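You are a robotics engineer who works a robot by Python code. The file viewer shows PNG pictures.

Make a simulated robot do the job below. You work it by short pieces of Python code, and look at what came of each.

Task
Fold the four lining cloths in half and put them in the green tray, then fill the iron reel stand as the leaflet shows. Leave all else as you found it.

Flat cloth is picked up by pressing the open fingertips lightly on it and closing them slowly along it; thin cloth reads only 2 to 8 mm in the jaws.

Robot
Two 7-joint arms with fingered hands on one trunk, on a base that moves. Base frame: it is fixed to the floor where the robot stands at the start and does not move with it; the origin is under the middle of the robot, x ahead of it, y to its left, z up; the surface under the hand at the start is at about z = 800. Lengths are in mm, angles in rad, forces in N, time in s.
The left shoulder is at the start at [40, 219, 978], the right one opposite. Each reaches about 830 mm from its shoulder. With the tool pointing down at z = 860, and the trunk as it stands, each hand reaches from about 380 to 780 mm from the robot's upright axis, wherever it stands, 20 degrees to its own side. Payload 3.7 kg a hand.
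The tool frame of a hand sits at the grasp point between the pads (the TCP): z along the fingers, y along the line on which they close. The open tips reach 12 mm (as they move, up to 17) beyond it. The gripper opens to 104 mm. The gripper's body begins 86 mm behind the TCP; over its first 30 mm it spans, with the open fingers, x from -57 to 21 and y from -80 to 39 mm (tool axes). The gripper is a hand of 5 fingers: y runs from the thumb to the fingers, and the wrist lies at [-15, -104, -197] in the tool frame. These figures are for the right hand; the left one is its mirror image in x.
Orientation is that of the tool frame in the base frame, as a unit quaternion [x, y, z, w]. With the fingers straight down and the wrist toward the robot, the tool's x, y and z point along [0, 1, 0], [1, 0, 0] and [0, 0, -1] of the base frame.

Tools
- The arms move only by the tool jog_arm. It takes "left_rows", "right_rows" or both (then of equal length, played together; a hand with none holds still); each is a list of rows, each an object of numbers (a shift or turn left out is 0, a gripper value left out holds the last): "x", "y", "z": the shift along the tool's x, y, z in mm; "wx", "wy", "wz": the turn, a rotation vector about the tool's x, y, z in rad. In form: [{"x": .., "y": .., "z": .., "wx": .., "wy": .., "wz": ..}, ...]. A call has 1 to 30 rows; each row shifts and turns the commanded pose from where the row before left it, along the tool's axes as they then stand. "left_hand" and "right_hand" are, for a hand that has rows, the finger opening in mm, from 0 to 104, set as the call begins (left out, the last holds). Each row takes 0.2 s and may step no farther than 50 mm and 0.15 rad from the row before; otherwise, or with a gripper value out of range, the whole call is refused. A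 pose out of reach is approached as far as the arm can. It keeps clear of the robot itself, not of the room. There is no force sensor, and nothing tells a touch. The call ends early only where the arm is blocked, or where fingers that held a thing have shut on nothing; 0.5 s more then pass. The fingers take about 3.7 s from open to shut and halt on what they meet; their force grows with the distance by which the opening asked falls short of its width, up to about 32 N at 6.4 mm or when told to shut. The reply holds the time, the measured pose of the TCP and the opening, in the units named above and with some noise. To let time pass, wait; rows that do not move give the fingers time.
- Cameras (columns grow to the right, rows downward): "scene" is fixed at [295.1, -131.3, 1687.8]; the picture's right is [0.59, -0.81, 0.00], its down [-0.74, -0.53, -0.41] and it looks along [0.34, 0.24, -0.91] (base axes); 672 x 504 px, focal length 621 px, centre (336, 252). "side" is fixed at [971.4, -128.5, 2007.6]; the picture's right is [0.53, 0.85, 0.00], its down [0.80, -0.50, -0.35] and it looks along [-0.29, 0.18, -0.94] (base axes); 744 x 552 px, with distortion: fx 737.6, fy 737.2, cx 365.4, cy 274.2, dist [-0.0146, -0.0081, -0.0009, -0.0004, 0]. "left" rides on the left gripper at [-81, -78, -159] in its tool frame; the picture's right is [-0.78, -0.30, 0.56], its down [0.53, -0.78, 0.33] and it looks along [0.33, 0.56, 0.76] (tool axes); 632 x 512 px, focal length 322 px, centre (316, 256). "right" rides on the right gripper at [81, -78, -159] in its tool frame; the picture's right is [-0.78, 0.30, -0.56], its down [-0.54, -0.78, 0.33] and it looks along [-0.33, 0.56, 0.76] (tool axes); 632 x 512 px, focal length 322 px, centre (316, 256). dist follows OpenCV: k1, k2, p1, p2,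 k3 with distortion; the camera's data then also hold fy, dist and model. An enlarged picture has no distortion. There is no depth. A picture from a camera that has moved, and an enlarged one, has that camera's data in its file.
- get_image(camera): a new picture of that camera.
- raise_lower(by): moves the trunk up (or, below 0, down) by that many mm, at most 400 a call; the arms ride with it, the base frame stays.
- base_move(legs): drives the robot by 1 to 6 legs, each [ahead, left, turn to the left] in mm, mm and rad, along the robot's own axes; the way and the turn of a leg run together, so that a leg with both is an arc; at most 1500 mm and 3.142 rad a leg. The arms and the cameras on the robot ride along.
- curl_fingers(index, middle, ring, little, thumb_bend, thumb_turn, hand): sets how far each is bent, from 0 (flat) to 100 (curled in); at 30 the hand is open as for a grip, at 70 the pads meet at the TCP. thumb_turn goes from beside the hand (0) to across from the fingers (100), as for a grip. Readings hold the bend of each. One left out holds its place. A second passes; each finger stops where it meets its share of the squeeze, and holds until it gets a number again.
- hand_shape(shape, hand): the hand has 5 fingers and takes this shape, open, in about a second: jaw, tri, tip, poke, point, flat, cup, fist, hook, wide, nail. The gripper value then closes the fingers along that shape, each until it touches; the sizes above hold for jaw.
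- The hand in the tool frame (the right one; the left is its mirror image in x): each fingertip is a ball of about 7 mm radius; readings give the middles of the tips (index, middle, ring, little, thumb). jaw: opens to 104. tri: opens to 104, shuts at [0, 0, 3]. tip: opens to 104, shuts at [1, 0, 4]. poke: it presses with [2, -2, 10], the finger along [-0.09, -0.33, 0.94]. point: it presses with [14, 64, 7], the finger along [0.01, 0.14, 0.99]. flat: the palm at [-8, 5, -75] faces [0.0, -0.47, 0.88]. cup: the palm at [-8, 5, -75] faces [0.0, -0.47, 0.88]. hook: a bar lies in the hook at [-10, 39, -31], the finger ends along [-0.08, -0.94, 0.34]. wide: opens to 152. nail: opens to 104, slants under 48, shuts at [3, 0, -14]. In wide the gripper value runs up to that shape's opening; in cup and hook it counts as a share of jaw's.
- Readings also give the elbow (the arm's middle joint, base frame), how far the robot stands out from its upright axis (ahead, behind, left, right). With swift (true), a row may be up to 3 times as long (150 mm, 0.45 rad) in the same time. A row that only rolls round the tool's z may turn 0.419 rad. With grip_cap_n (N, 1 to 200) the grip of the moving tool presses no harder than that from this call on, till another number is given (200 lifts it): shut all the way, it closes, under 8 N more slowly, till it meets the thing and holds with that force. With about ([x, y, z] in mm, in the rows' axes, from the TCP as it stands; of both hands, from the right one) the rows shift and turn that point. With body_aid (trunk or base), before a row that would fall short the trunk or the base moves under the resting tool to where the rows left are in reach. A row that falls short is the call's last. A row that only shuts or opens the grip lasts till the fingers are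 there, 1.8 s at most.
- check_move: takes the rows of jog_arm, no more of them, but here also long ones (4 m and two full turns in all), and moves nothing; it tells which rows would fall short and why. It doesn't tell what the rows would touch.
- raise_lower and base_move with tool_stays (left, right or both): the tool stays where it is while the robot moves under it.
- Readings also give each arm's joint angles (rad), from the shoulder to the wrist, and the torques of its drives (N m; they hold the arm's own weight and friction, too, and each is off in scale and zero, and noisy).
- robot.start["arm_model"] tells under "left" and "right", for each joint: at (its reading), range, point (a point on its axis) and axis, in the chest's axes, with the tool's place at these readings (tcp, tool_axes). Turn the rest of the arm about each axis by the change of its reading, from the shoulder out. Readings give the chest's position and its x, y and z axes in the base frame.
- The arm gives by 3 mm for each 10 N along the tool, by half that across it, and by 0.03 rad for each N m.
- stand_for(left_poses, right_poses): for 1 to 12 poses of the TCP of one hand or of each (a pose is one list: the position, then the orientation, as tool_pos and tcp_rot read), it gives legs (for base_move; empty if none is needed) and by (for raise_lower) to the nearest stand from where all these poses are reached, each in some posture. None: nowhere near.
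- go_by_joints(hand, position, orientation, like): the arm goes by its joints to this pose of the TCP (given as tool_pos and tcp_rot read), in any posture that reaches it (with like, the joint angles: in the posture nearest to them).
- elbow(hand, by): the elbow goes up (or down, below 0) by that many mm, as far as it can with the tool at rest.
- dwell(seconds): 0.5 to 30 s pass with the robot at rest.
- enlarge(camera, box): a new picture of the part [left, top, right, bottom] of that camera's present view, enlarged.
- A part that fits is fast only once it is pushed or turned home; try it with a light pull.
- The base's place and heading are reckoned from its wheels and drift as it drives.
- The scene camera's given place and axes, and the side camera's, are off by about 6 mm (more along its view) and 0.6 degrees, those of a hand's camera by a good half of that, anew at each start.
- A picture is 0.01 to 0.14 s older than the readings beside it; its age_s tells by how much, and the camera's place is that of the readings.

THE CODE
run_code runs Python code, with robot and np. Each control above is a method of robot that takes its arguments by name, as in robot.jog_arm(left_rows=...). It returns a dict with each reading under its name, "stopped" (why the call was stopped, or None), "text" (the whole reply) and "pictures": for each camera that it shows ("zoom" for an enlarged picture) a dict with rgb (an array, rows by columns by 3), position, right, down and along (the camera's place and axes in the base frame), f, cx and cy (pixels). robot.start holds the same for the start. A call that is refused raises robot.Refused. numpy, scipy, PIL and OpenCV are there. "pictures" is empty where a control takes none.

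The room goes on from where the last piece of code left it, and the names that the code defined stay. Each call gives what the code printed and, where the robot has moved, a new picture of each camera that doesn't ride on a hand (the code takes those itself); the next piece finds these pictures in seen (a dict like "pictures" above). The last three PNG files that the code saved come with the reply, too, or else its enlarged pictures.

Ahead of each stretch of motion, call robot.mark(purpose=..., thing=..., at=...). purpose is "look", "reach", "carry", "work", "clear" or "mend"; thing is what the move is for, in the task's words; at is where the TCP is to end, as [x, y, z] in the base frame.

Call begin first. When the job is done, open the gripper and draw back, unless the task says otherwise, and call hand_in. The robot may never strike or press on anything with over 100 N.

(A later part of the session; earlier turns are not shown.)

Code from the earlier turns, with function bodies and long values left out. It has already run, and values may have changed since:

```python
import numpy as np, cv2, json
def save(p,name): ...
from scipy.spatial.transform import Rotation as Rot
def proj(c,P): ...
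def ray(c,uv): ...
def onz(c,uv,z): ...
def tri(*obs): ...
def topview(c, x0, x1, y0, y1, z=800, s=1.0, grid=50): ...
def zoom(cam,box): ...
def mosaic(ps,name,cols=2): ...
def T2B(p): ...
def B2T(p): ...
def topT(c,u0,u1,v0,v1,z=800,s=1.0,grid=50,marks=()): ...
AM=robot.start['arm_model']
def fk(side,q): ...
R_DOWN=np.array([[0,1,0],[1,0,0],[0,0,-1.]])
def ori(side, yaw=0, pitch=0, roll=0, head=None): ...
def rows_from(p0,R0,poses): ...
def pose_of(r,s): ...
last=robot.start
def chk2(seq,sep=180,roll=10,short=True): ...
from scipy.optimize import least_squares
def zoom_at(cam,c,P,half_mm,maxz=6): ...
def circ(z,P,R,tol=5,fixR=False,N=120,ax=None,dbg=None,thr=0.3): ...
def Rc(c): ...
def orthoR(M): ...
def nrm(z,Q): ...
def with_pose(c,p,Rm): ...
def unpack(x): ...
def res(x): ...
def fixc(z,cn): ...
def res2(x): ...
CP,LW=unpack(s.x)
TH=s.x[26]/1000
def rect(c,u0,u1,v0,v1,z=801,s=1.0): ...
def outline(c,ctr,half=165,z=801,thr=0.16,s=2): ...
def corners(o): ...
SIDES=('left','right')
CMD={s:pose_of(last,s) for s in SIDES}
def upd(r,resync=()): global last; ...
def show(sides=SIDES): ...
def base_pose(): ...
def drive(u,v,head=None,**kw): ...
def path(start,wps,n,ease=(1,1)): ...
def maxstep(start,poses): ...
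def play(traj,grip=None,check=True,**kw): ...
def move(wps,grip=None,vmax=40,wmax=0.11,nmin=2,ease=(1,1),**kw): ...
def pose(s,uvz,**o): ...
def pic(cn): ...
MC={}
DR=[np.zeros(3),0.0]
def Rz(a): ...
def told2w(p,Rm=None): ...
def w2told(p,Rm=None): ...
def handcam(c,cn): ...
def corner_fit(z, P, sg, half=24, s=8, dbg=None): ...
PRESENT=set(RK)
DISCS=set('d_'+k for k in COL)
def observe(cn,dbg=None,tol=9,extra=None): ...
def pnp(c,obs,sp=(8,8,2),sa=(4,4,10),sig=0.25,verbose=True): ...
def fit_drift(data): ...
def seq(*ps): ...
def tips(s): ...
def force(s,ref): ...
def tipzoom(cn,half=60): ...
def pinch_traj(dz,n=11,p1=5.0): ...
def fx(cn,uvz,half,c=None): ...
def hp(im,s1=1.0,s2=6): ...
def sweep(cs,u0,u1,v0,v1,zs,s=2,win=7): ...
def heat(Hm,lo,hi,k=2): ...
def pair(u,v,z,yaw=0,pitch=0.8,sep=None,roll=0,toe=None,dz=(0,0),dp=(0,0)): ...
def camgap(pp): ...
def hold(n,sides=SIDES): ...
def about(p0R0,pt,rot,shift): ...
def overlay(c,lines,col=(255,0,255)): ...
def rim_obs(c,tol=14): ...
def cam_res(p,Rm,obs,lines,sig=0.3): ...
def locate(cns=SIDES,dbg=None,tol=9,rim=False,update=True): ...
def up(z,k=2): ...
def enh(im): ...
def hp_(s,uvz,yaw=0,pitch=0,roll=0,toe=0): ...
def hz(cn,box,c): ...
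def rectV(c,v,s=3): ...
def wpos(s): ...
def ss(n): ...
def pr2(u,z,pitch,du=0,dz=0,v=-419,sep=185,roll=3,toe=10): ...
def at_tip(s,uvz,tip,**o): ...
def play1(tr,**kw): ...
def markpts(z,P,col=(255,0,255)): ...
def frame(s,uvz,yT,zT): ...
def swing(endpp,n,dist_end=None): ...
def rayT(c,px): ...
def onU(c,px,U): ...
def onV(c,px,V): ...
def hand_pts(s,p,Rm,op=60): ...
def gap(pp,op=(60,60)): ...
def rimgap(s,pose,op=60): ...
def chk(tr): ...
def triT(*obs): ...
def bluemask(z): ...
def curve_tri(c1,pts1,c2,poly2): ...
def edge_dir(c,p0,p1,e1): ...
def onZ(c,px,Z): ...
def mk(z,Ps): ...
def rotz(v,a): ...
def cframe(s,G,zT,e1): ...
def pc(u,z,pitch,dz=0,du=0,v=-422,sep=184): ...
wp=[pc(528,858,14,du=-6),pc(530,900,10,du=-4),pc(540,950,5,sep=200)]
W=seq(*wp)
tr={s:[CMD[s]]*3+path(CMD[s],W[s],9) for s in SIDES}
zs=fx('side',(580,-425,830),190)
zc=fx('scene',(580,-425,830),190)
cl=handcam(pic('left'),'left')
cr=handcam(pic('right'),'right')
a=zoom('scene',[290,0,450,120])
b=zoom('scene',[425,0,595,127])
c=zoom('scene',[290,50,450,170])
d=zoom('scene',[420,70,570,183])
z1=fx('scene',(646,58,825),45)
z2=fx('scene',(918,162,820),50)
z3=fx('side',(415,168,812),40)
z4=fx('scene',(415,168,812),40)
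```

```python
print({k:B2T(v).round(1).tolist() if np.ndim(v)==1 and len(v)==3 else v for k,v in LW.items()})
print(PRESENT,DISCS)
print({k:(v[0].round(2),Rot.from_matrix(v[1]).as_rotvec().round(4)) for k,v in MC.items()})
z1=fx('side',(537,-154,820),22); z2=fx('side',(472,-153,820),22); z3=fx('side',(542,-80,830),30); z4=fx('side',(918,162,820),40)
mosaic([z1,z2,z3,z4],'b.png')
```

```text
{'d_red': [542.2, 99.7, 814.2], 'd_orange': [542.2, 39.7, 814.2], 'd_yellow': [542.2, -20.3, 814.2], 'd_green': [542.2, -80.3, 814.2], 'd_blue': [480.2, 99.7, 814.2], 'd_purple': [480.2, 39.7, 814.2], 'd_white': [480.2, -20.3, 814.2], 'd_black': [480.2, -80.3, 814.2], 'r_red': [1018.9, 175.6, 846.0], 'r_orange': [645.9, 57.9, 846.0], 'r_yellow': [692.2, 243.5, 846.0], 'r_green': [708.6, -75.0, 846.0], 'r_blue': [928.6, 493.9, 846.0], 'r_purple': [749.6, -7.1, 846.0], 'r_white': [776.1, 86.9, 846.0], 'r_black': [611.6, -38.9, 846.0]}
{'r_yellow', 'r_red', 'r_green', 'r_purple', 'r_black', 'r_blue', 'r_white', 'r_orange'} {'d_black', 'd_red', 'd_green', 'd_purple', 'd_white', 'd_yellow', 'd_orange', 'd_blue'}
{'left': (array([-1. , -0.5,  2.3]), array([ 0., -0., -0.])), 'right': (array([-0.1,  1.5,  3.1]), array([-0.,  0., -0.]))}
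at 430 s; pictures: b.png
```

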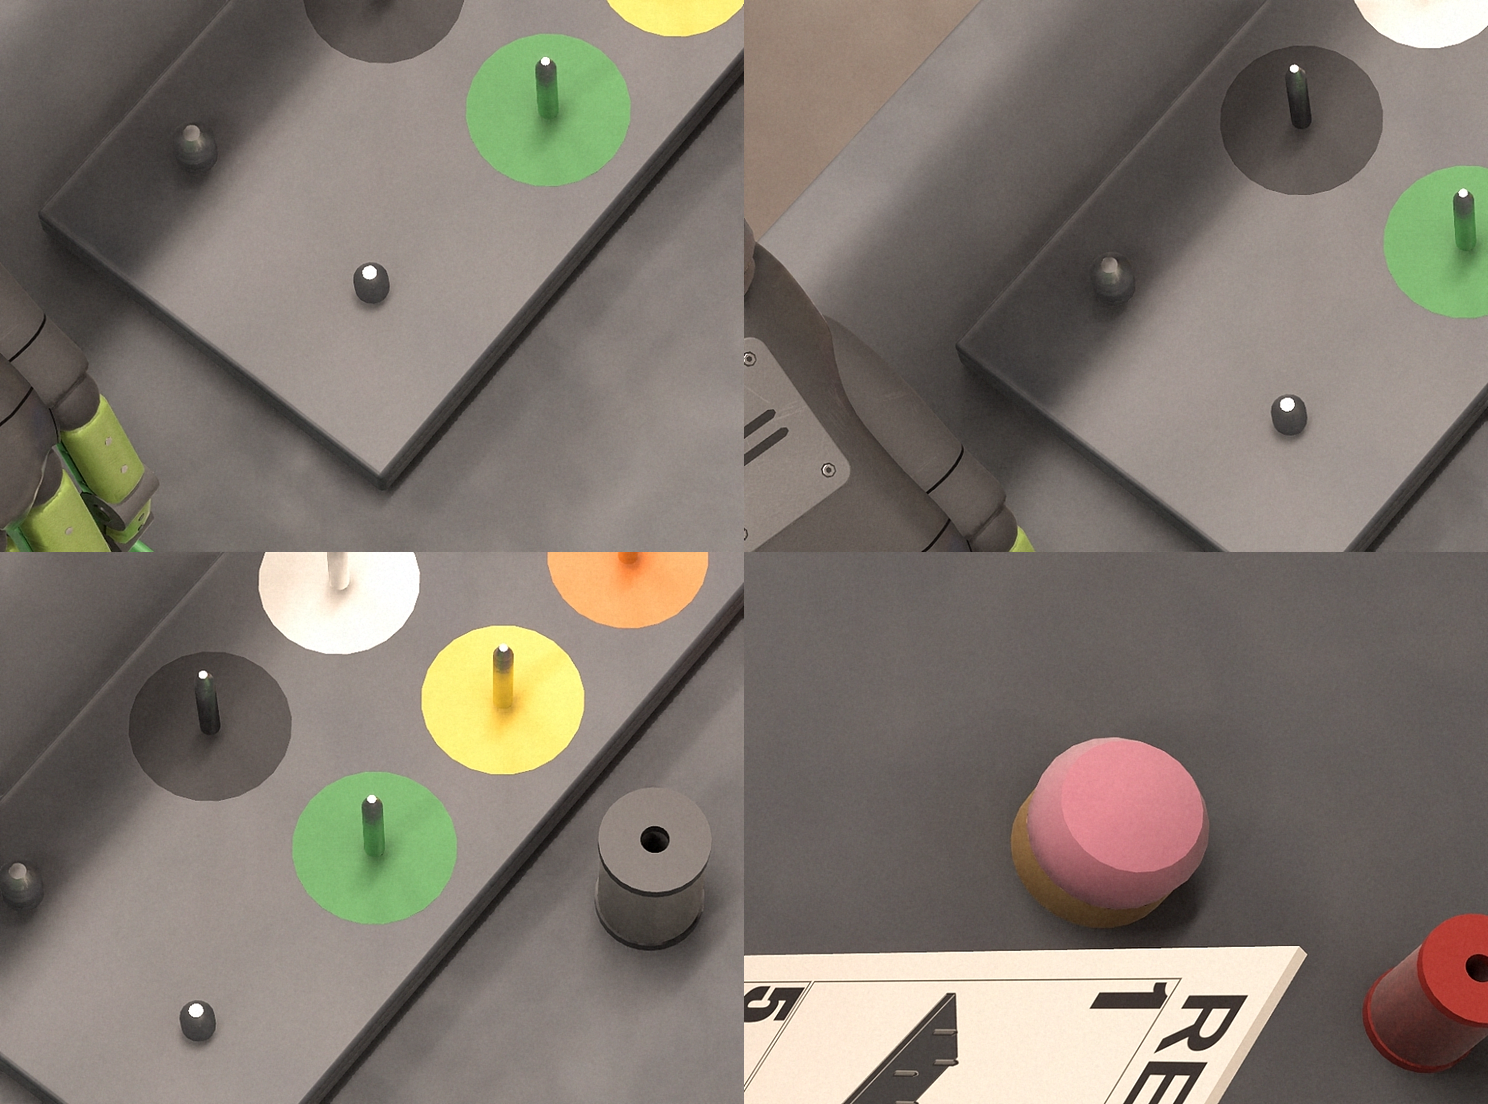

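```python
for s in SIDES:
    q=np.array(last[s+'_joint angles'])
    for q4 in (0.035,0.15,0.3,0.5,0.7,1.0,2.0,2.3,2.4):
        q[3]=q4; p,Rm,P,A=fk(s,q); w=p+Rm@np.array([15 if s=='left' else -15,-104,-197]); 
        print(s,q4,round(np.linalg.norm(w-np.array([38.9,218*(1 if s=='left' else -1),0.9]))),end='; ')
    print()
def virt(s,pose_w,base,chz):
    """told pose that stands to the present chest as pose_w (world) stands to a chest at base=(u,v,head deg rel. TH), height chz"""
    p,Rm=pose_w; Rb=Rz(TH+np.radians(base[2])); cb=T2B([base[0],base[1],chz])
    xy,h=base_pose(); Rn=Rz(h); cn=np.array([xy[0],xy[1],last['chest position'][2]])
    return Rn@Rb.T@(p-cb)+cn,Rn@Rb.T@Rm
def wp_(s,uvz,yaw): return T2B(np.array(uvz,float)),Rz(TH+np.radians(yaw))@R_DOWN
def ikq(s,pose_w,base,chz,q0=None):
    p,Rm=pose_w; Rb=Rz(TH+np.radians(base[2])); cb=T2B([base[0],base[1],chz]); pl=Rb.T@(p-cb); Rl=Rb.T@Rm
    rg=np.array(AM[s]['range']); q0=np.array([1.5,0.7,-1.35,2.0,1.0,-1.4,1.25]) if q0 is None else np.array(q0)
    lo,hi=rg[:,0]+0.1,rg[:,1]-0.1
    def f(q):
        a,Ra,P,A=fk(s,q); return np.r_[a-pl,Rot.from_matrix(Ra@Rl.T).as_rotvec()*300,(q-q0)*np.array([1,1,1,0.2,0.3,0.3,0.1])]
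    r=least_squares(f,np.clip(q0,lo+1e-3,hi-1e-3),bounds=(lo,hi)); P=fk(s,r.x)[2]
    return r.x,float(np.linalg.norm(r.fun[:6])),B2T(Rb@P[3]+cb)
print(AM['right']['range'])
red=[1018.9,175.6,838]
for base in [(150,34,-40),(165,60,-35),(180,60,-30),(200,40,-25),(165,100,-45),(150,120,-50)]:
    for yaw in (0,-15):
        q,e,el=ikq('left',wp_('left',red,yaw),base,1060); print(base,yaw,q.round(2),round(e,1),el.round())
print(robot.stand_for(left_poses=[list(hp_('left',red)[0])+list(Rot.from_matrix(hp_('left',red)[1]).as_quat())])['text'])
```

```text
left 0.035 611; left 0.15 611; left 0.3 609; left 0.5 601; left 0.7 587; left 1.0 555; left 2.0 364; left 2.3 287; left 2.4 260; 
right 0.035 613; right 0.15 613; right 0.3 611; right 0.5 603; right 0.7 589; right 1.0 556; right 2.0 364; right 2.3 287; right 2.4 260; 
[[-1.15192, 2.96706], [-0.40143, 2.56563], [-2.56563, 2.56563], [0.03491, 2.51327], [-2.86234, 2.86234], [-2.00713, 2.00713], [-3.00197, 3.00197]]
(150, 34, -40) 0 [ 1.4  1.  -1.3  0.6  1.2 -0.9  0.3] 0.0 [ 628.  253. 1039.]
(150, 34, -40) -15 [ 1.4  1.  -1.3  0.5  1.5 -0.9 -0.1] 0.0 [ 630.  245. 1040.]
(165, 60, -35) 0 [ 1.4  0.9 -1.3  0.6  1.2 -1.   0.4] 0.0 [ 633.  275. 1037.]
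(165, 60, -35) -15 [ 1.4  0.8 -1.3  0.5  1.4 -0.9 -0. ] 0.0 [ 634.  273. 1038.]
(180, 60, -30) 0 [ 1.4  0.8 -1.4  0.6  1.1 -1.   0.5] 0.0 [ 635.  281. 1036.]
(180, 60, -30) -15 [ 1.4  0.8 -1.3  0.5  1.4 -0.9  0. ] 0.0 [ 635.  281. 1037.]
(200, 40, -25) 0 [ 1.4  0.7 -1.4  0.7  1.1 -1.   0.5] 0.0 [ 637.  287. 1034.]
(200, 40, -25) -15 [ 1.4  0.7 -1.3  0.6  1.4 -0.9  0.1] 0.0 [ 637.  288. 1035.]
(165, 100, -45) 0 [ 1.4  1.1 -1.4  0.9  1.1 -1.   0.6] 0.0 [ 650.  318. 1040.]
(165, 100, -45) -15 [ 1.4  1.1 -1.4  0.8  1.4 -0.9  0.2] 0.0 [ 649.  324. 1040.]
(150, 120, -50) 0 [ 1.4  1.2 -1.4  0.8  1.1 -1.   0.6] 0.0 [ 648.  314. 1042.]
(150, 120, -50) -15 [ 1.4  1.2 -1.4  0.8  1.4 -0.9  0.2] 0.0 [ 647.  319. 1042.]
legs: [[300.0, 300.0, 0.0]]
by: 0.0
at 430 s; pictures: scene, side
```

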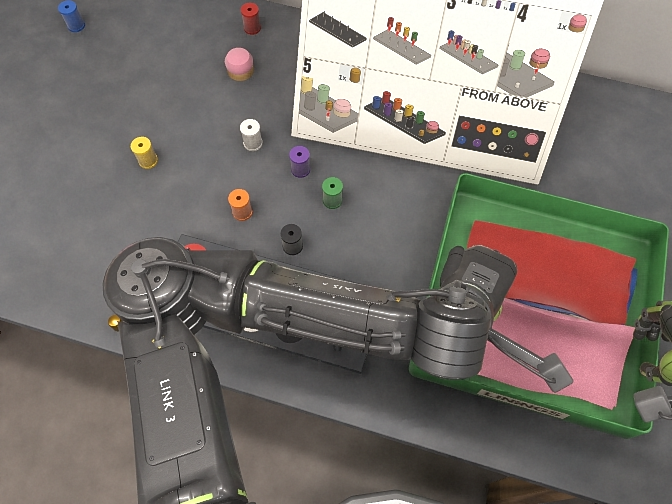

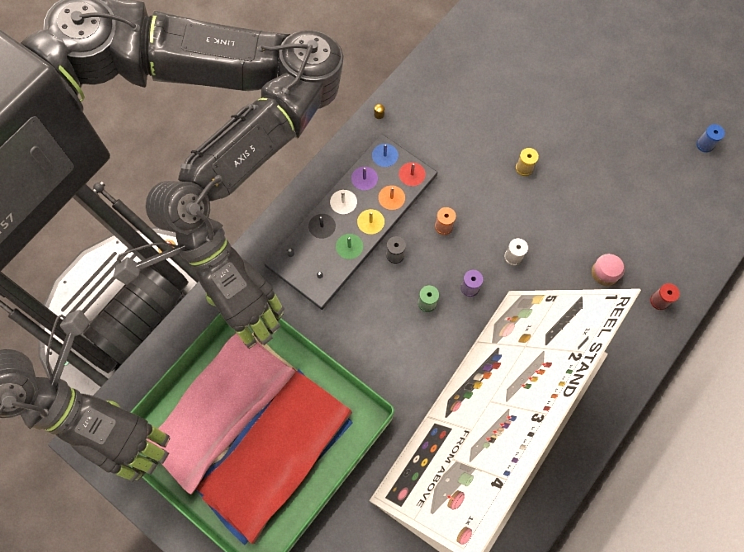

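```python
sd=fixc(pic('side'),'side')
for px in [(107,160),(62,215),(100,195),(20,262)]: print(px,onU(sd,px,228).round())
robot.mark(purpose='reach',thing='red reel',at=[float(x) for x in T2B([1019,176,838])])
r=upd(robot.hand_shape(shape='tri',hand='left'))
for k in ('left_shape','left_bend','left_fingertips','left_grip_width'): print(k,r[k])
cl=handcam(pic('left'),'left'); cr=handcam(pic('right'),'right')
zs=fx('side',tips('left').mean(0),110); zc=fx('scene',tips('left').mean(0),110)
mosaic([enh(cl['rgb']),enh(cr['rgb']),enh(zc['rgb']),enh(zs['rgb'])],'a.png')
```

```text
(107, 160) [ 228. -262. 1024.]
(62, 215) [ 228. -365. 1003.]
(100, 195) [ 228. -302.  970.]
(20, 262) [ 228. -455.  992.]
left_shape tri
left_bend [32.0, 30.0, 92.0, 94.0, 34.0, 99.0]
left_fingertips [[-9.5, 55.3, 4.0], [9.0, 58.9, 4.2], [24.8, -8.0, -51.0], [36.5, -9.0, -57.6], [0.1, -60.0, 2.2]]
left_grip_width 97.3
at 434 s; pictures: scene, side, a.png
```

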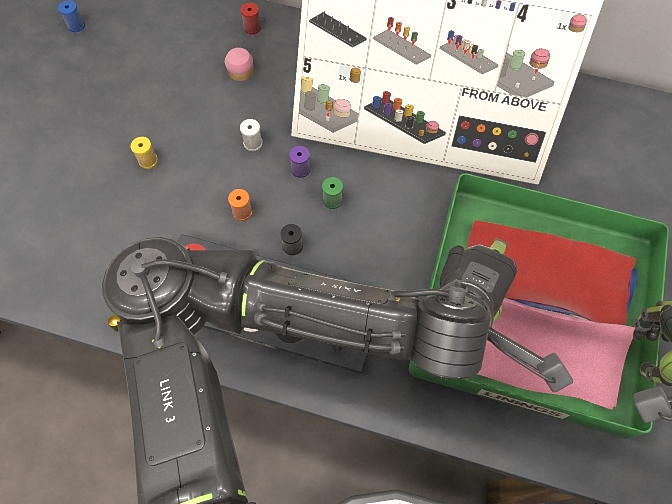

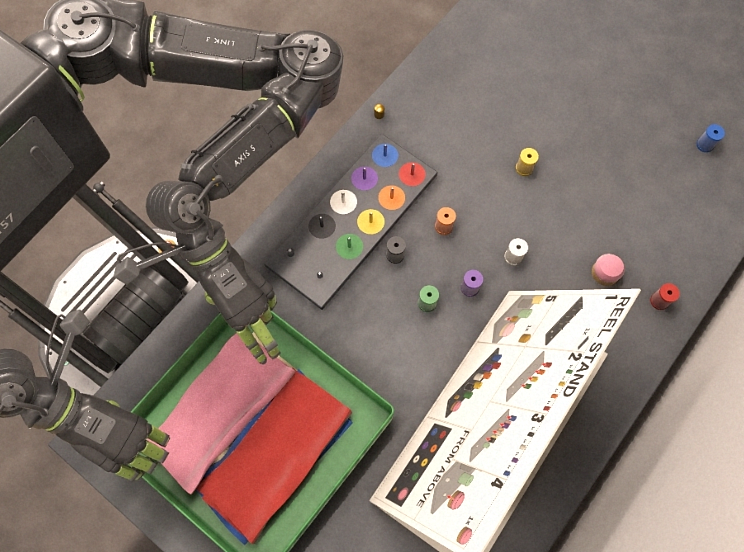

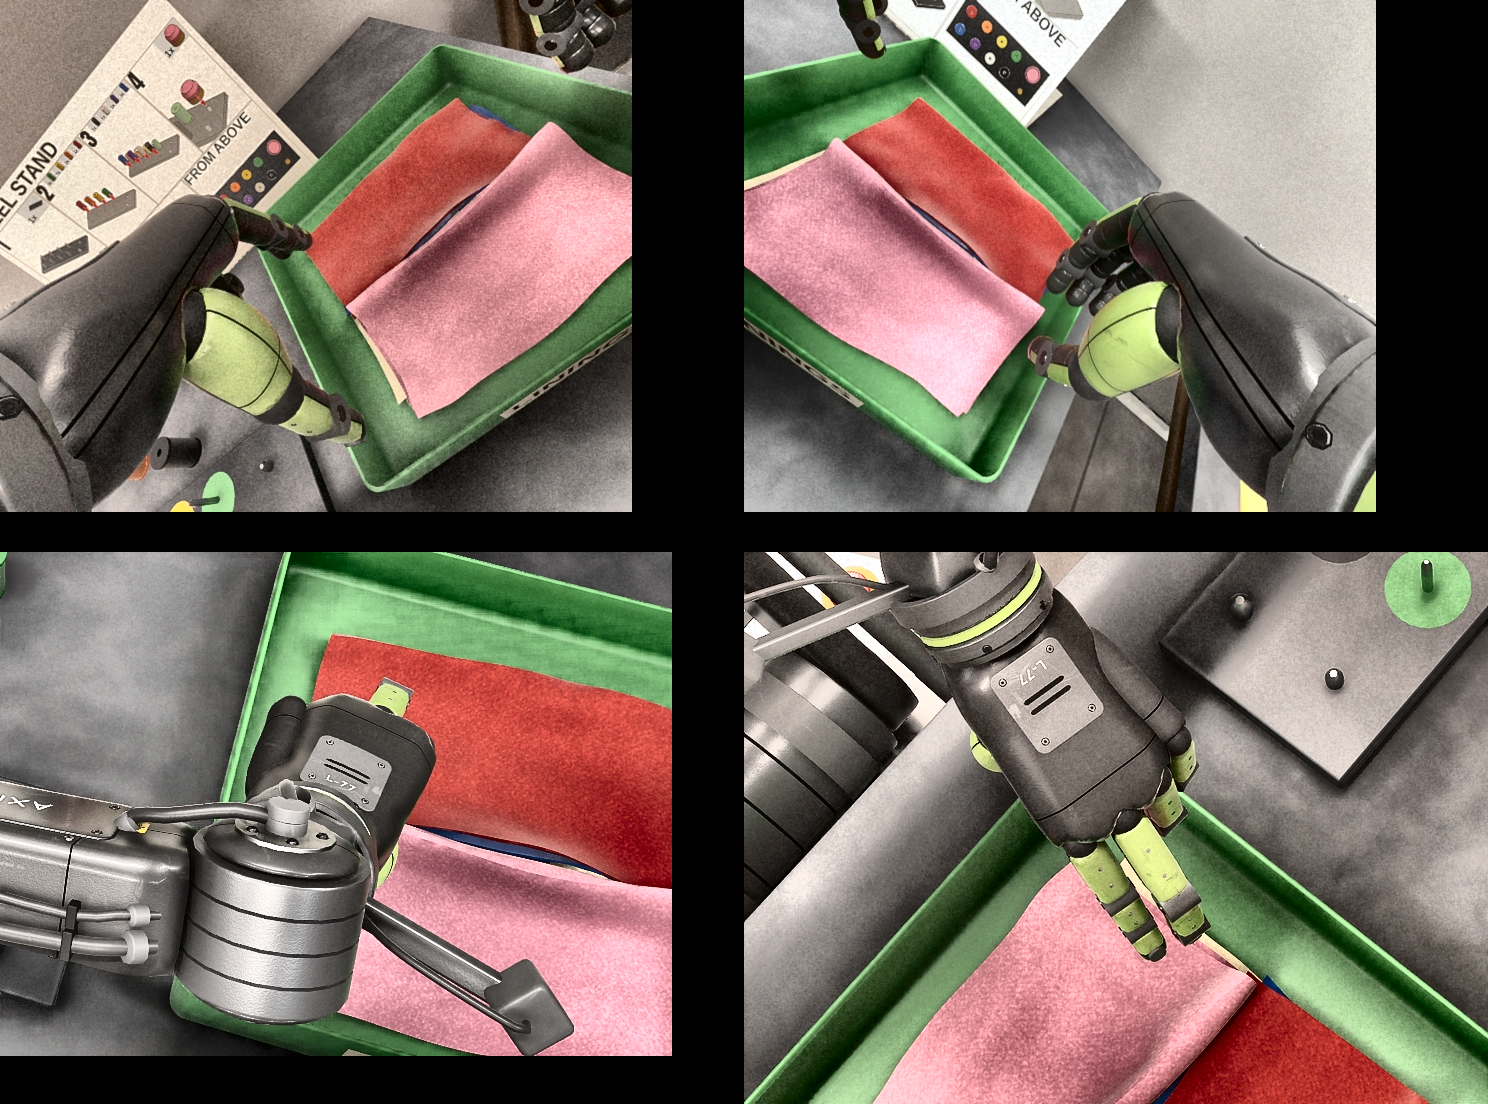

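```python
COL=['red','orange','yellow','green','blue','purple','white','black']
RE={c:B2T(LW['r_'+c])[:2] for c in COL}; PIN={c:B2T(LW['d_'+c])[:2] for c in COL}
RE['cush']=np.array([918.5,162]); RE['thim']=np.array([415,168.]); PIN['cush']=np.array([537.6,-154.5]); PIN['thim']=np.array([472,-153.])
def shoulder(base): return np.array(base[:2])+Rot.from_euler('z',np.radians(base[2])).as_matrix()[:2,:2]@[39,218]
def ev(base,chz,items):
    S=shoulder(base); print('base',base,'S',S.round())
    for nm,P,zs_ in items:
        d=P-S; az=np.degrees(np.arctan2(d[1],d[0])); out=[]
        for dy in (0,-15,-30,-45):
            rs=[ikq('left',wp_('left',[*P,z],az+dy),base,chz) for z in zs_]
            out.append('%4d:%s'%(az+dy,'X   ' if max(r[1] for r in rs)>0.5 else '%.2f/%.2f'%(max(r[0][3] for r in rs),min(r[0][5] for r in rs))))
        print('  %-9s %4d'%(nm,np.linalg.norm(d)),' | '.join(out))
items=[('r_'+c,RE[c],(836 if c!='thim' else 818,900)) for c in RE if c!='red']+[('p_'+c,PIN[c],(850,905)) for c in PIN]
ev((120,190,-33),1137,items)
ev((165,170,-45),1137,[('r_red',RE['red'],(836,900))])
```

```text
base (120, 190, -33) S [271. 352.]
  r_orange   475  -38:1.96/-1.25 |  -53:1.92/-1.07 |  -68:1.85/-0.96 |  -83:1.75/-0.94
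  r_yellow   434  -14:2.12/-1.22 |  -29:2.09/-1.02 |  -44:2.02/-0.88 |  -59:1.92/-0.82
  r_green    610  -44:1.31/-1.10 |  -59:1.26/-0.99 |  -74:1.15/-0.96 |  -89:0.99/-1.02
  r_blue     672   12:0.88/-0.93 |   -2:0.79/-0.87 |  -17:0.60/-0.91 |  -32:X   
  r_purple   597  -36:1.39/-1.11 |  -51:1.33/-0.99 |  -66:1.24/-0.95 |  -81:1.09/-1.01
  r_white    569  -27:1.53/-1.13 |  -42:1.49/-0.99 |  -57:1.40/-0.93 |  -72:1.27/-0.97
  r_black    517  -48:1.78/-1.22 |  -63:1.74/-1.07 |  -78:1.66/-0.98 |  -93:1.55/-0.98
  r_cush     674  -16:0.86/-0.98 |  -31:0.77/-0.92 |  -46:0.58/-0.96 |  -61:X   
  r_thim     233  -51:X    |  -66:X    |  -81:X    |  -96:X   
  p_red      369  -42:2.37/-1.37 |  -57:2.33/-1.16 |  -72:2.26/-1.00 |  -87:2.17/-0.93
  p_orange   413  -49:2.21/-1.34 |  -64:2.17/-1.15 |  -79:2.10/-1.01 |  -94:2.01/-0.96
  p_yellow   460  -53:2.02/-1.30 |  -68:1.99/-1.13 |  -83:1.91/-1.01 |  -98:1.82/-0.98
  p_green    509  -57:1.82/-1.25 |  -72:1.78/-1.10 |  -87:1.70/-1.01 | -102:1.59/-1.00
  p_blue     327  -50:X    |  -65:X    |  -80:2.41/-1.03 |  -95:2.33/-0.94
  p_purple   375  -56:2.35/-1.40 |  -71:2.31/-1.19 |  -86:2.24/-1.04 | -101:2.15/-0.97
  p_white    426  -60:2.16/-1.35 |  -75:2.12/-1.16 |  -90:2.05/-1.04 | -105:1.96/-0.99
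  p_black    479  -64:1.94/-1.29 |  -79:1.91/-1.13 |  -94:1.83/-1.02 | -109:1.73/-1.01
  p_cush     571  -62:1.53/-1.17 |  -77:1.48/-1.05 |  -92:1.39/-0.99 | -107:1.26/-1.03
  p_thim     542  -68:1.67/-1.21 |  -83:1.62/-1.08 |  -98:1.54/-1.01 | -113:1.42/-1.02
base (165, 170, -45) S [347. 297.]
  r_red      682  -10:0.77/-0.95 |  -25:0.68/-0.89 |  -40:X    |  -55:X
at 434 s; pictures: none, as the robot has not moved
```

```python
def true_base():
    xy,h=base_pose(); p=B2T(told2w([xy[0],xy[1],0])); return np.array([p[0],p[1],np.degrees(h+DR[1]-TH)])
def drive_w(u,v,hd,**kw):
    t=B2T(w2told(T2B([u,v,0]))); return drive(t[0],t[1],TH+np.radians(hd)-DR[1],**kw)
print(true_base())
ev((100,228,-45),1190,items)
robot.mark(purpose='reach',thing='red reel',at=[float(x) for x in T2B([1019,176,832])])
r=drive_w(165,165,-45); show(); print(true_base())
dbg=[]; cs=locate(dbg=dbg,tol=14,rim=True,update=False)
mosaic([enh(cs['left']['rgb']),enh(cs['right']['rgb'])],'a.png')
```

```text
[ 108.6 -386.7    2. ]
base (100, 228, -45) S [282. 355.]
  r_orange   469  -39:1.94/-1.12 |  -54:1.91/-0.93 |  -69:1.83/-0.80 |  -84:1.73/-0.77
  r_yellow   425  -15:2.12/-1.08 |  -30:2.08/-0.86 |  -45:2.01/-0.69 |  -60:1.92/-0.61
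  r_green    605  -45:1.30/-0.99 |  -60:1.25/-0.87 |  -75:1.14/-0.84 |  -90:0.98/-0.91
  r_blue     661   12:0.91/-0.75 |   -2:0.84/-0.66 |  -17:0.66/-0.72 |  -32:X   
  r_purple   591  -37:1.38/-0.99 |  -52:1.33/-0.86 |  -67:1.23/-0.81 |  -82:1.09/-0.88
  r_white    562  -28:1.53/-1.00 |  -43:1.49/-0.84 |  -58:1.40/-0.77 |  -73:1.27/-0.81
  r_black    513  -50:1.76/-1.11 |  -65:1.72/-0.94 |  -80:1.64/-0.84 |  -95:1.53/-0.84
  r_cush     665  -16:0.88/-0.86 |  -31:0.80/-0.79 |  -46:0.62/-0.83 |  -61:X   
  r_thim     229  -54:X    |  -69:X    |  -84:X    |  -99:X   
  p_red      364  -44:2.34/-1.26 |  -59:2.31/-1.03 |  -74:2.24/-0.85 |  -89:2.15/-0.75
  p_orange   408  -50:2.18/-1.23 |  -65:2.15/-1.02 |  -80:2.08/-0.87 |  -95:1.99/-0.80
  p_yellow   456  -55:2.00/-1.19 |  -70:1.96/-1.01 |  -85:1.89/-0.88 | -100:1.80/-0.84
  p_green    506  -59:1.79/-1.15 |  -74:1.75/-0.98 |  -89:1.68/-0.88 | -104:1.57/-0.88
  p_blue     323  -52:X    |  -67:X    |  -82:2.38/-0.89 |  -97:2.30/-0.78
  p_purple   372  -57:2.31/-1.29 |  -72:2.28/-1.07 |  -87:2.21/-0.90 | -102:2.13/-0.82
  p_white    424  -62:2.13/-1.25 |  -77:2.09/-1.05 |  -92:2.02/-0.91 | -107:1.93/-0.86
  p_black    478  -65:1.92/-1.19 |  -80:1.88/-1.02 |  -95:1.80/-0.91 | -110:1.70/-0.89
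  p_cush     569  -63:1.50/-1.08 |  -78:1.45/-0.95 |  -93:1.36/-0.89 | -108:1.23/-0.93
  p_thim     542  -69:1.64/-1.12 |  -84:1.59/-0.98 |  -99:1.51/-0.90 | -114:1.39/-0.92
left T [ 494.1 -110.1  949.2] err [0. 0. 0.] rot mrad [0. 0. 0.] grip 96.8 elbowT [ 643.6  219.2 1092. ]
   q [1.388, 0.635, -1.381, 2.244, 0.794, -1.513, 1.323] tq [13.91, -0.15, 7.21, 0.57, -0.76, 0.2, 0.15]
right T [ 346.7 -247.3  952.4] err [0. 0. 0.] rot mrad [0. 0. 0.] grip 26.7 elbowT [ -25.3 -335.5 1120.1]
   q [1.468, 0.995, -1.45, 2.363, 0.867, -1.337, 1.251] tq [11.31, -0.02, 5.4, 1.04, -0.6, 0.32, 0.05]
t 437.3 base T [149.6 158.    0. ] -0.456 chest [ 154.7  160.6 1136.7]
[152.7 156.7 -44.1]
drift T [ 3.  -7.2  0. ] mrad 27.8
  left rest [ 0.9  2.6 -0.4] [5.2 0.2 2.5] ['r_purple', 'r_white', 'd_black', 'd_green', 'd_white', 'd_yellow'] rim [ 0 19  0  0] rms 0.07
  right rest [-0.9 -2.6 -0.4] [-5.2  2.4 -3. ] [] rim [ 0 20  1  1] rms None
at 444 s; pictures: scene, side, a.png
```

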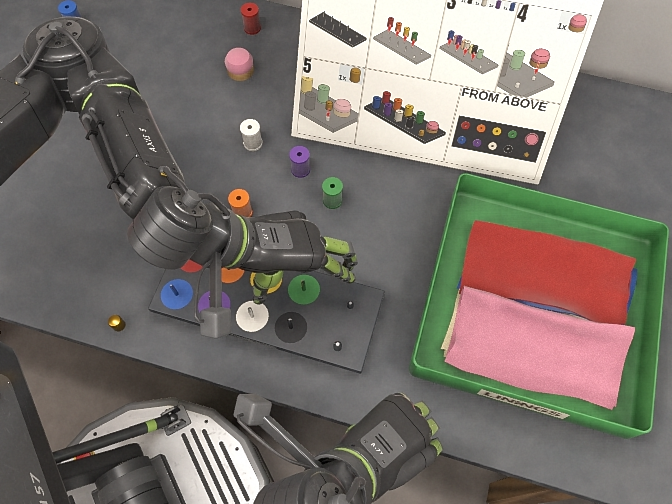

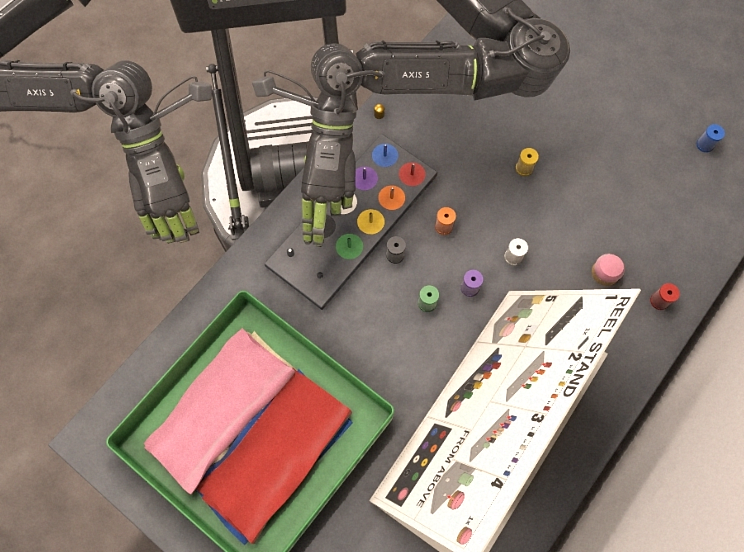

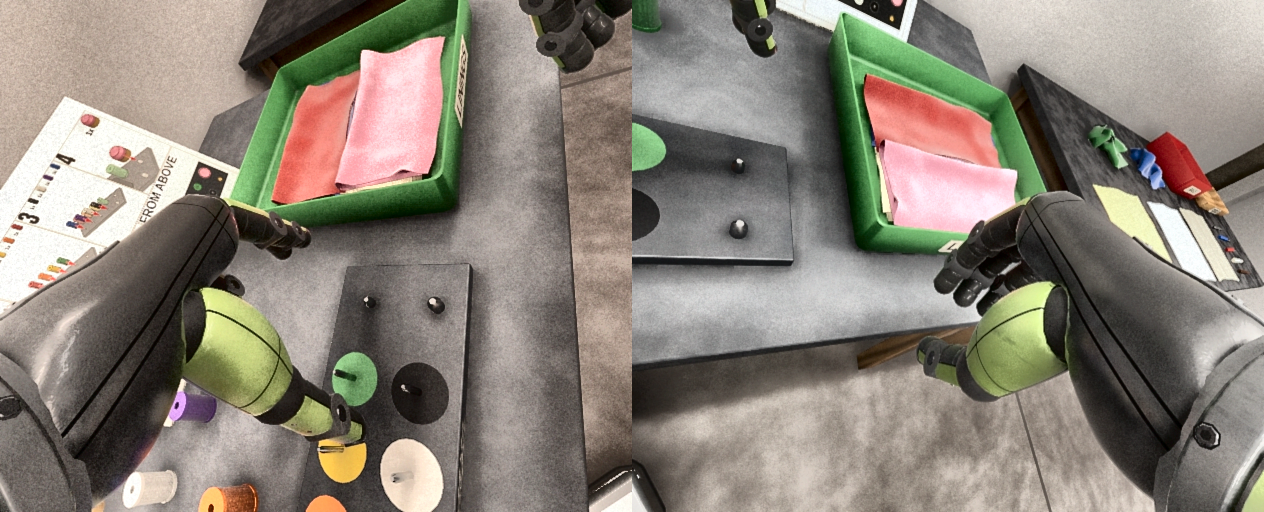

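```python
cs=locate(cns=('left',),tol=9,rim=False)
print(true_base())
tp=tips('left')[[0,1,4]]; print(tp.round(1))
zs=fx('side',tp.mean(0),60); zc=fx('scene',tp.mean(0),60)
c=cs['left']; zl=fx('left',tp[0],35,c); zt=fx('left',tp[2],35,c)
mosaic([mk(zc,tp),mk(zs,tp),mk(zl,tp),mk(zt,tp)],'a.png')
print({k:(v[0].round(2),(Rot.from_matrix(v[1]).as_rotvec()*1000).round(1)) for k,v in MC.items()})
rr=fx('right',tp[0],40); mosaic([mk(rr,tp)],'b.png',1)
```

```text
drift T [ 2.7 -4.9  0. ] mrad 29.2
  left rest [-0.   0.  -0.3] [ 1.2 -1.   0.2] ['r_purple', 'r_white', 'd_black', 'd_green', 'd_white', 'd_yellow'] rim 0 rms 0.05
[147.6 157.4 -43.9]
[[ 522.8 -153.4  953.2]
 [ 539.1 -145.5  951.7]
 [ 466.6  -49.9  944.8]]
{'left': (array([-1. , -0.5,  2.3]), array([ 1.7, -2.3, -5.2])), 'right': (array([-0.1,  1.5,  3.1]), array([-2.7,  4.1, -0.1]))}
at 455 s; pictures: a.png, b.png
```

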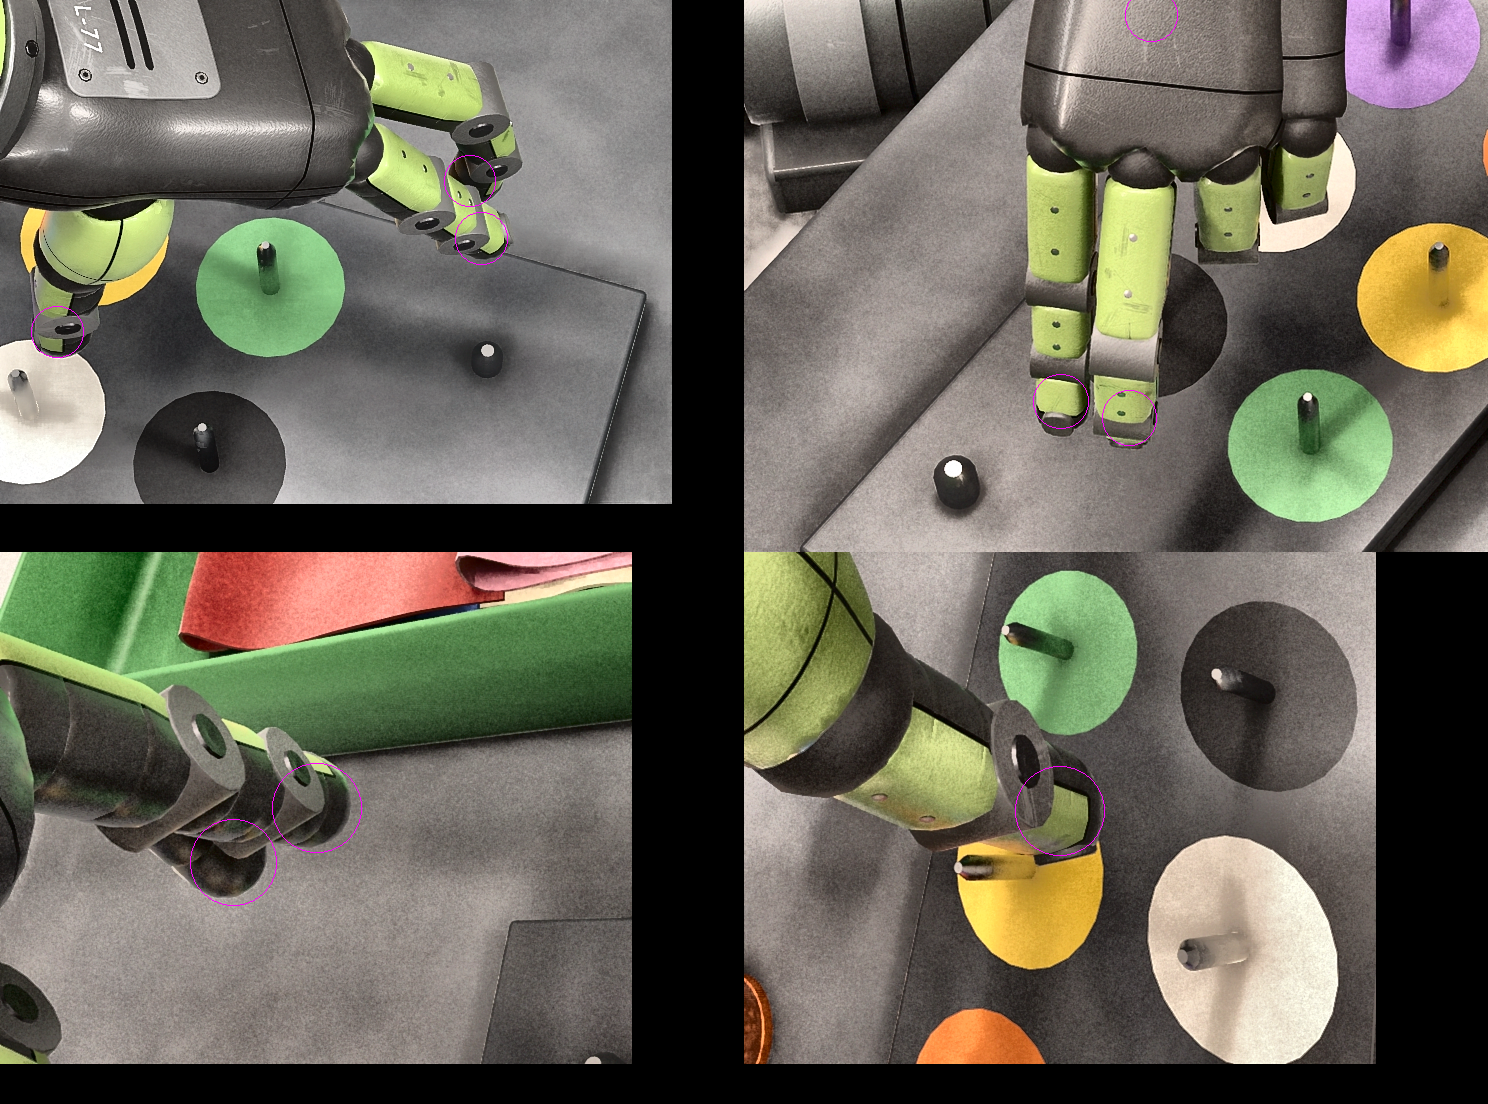

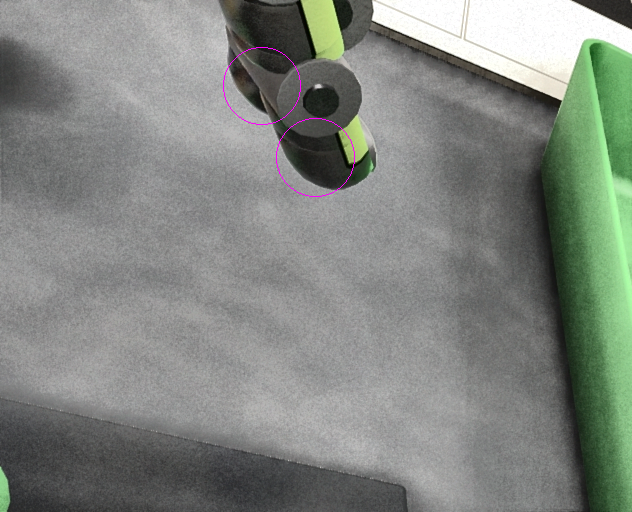

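```python
print(onV(sd,(640,290),40).round(), onZ(sd,(509,291),800).round())
L='left'
def lp(uvz,yaw): return hp_(L,uvz,yaw=yaw)
wp=[hp_(L,[690,110,940],yaw=-35,pitch=2),lp([890,192,915],-17),lp([1018.9,175.6,874],-10)]
tr=path(CMD[L],wp,17)
print(maxstep(CMD[L],tr))
# leaflet clearance
mv=min((a[:,1]-ra)[a[:,0]+ra>800].min() for a,ra in [hand_pts(L,*p,56) for p in tr] if (a[:,0]+ra>800).any()); print('min V beyond U=800',mv)
print(chk({L:tr+[lp([1018.9,175.6,835],-10)]}))
```

```text
[ 957.   40. 1056.] [806.  30. 800.]
(np.float64(50.06223335098334), np.float64(0.07527288290858136))
min V beyond U=800 84.26322112574542
every row is in reach
left
at 458 s; pictures: scene, side
```

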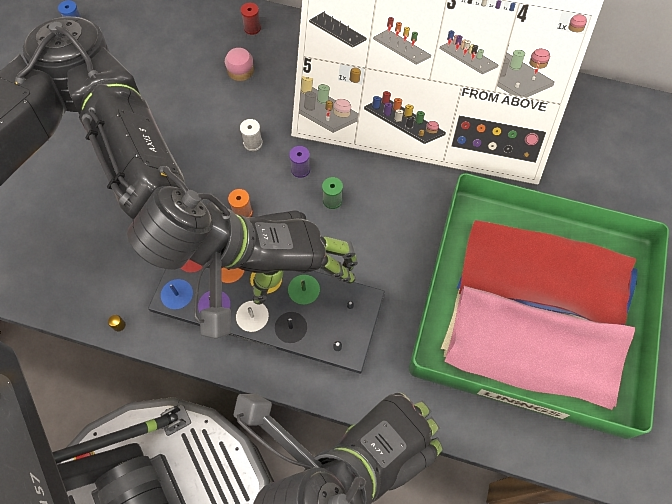

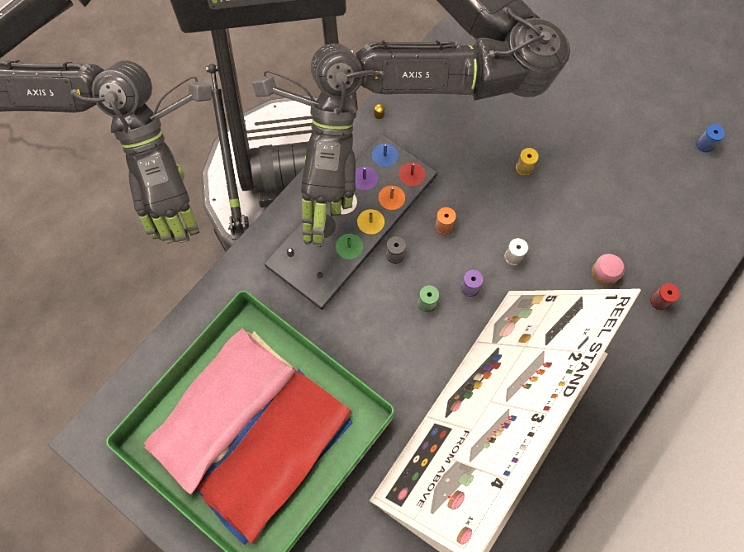

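```python
robot.mark(purpose='reach',thing='red reel',at=[float(x) for x in lp([1018.9,175.6,835],-10)[0]])
r=move({L:wp},grip=54,vmax=45); show((L,)); print(last['left_fingertips'])
c=handcam(pic(L),L); z=fx(L,[1018.9,175.6,830],45,c)
tp=tips(L)[[0,1,4]]
zs=fx('side',[1018.9,175.6,840],60)
mosaic([enh(c['rgb']),mk(z,tp),mk(zs,tp)],'a.png')
```

```text
left T [1020.2  149.   873.9] err [-0.8 -1.7  1.4] rot mrad [ 1.  -1.7 -3.8] grip 53.6 elbowT [ 649.5  302.2 1092.9]
   q [1.333, 0.897, -1.267, 0.6, 1.18, -0.895, 0.351] tq [16.16, 2.79, 4.49, 1.4, -0.2, 0.65, 0.16]
t 463.6 base T [156.4 158.    0. ] -0.457 chest [ 154.5  158.2 1136.6]
[[-8.9, 33.7, 4.1], [9.2, 34.2, 4.3], [24.9, -7.0, -55.7], [35.9, -8.6, -60.6], [0.3, -34.5, 2.7]]
at 464 s; pictures: scene, side, a.png
```

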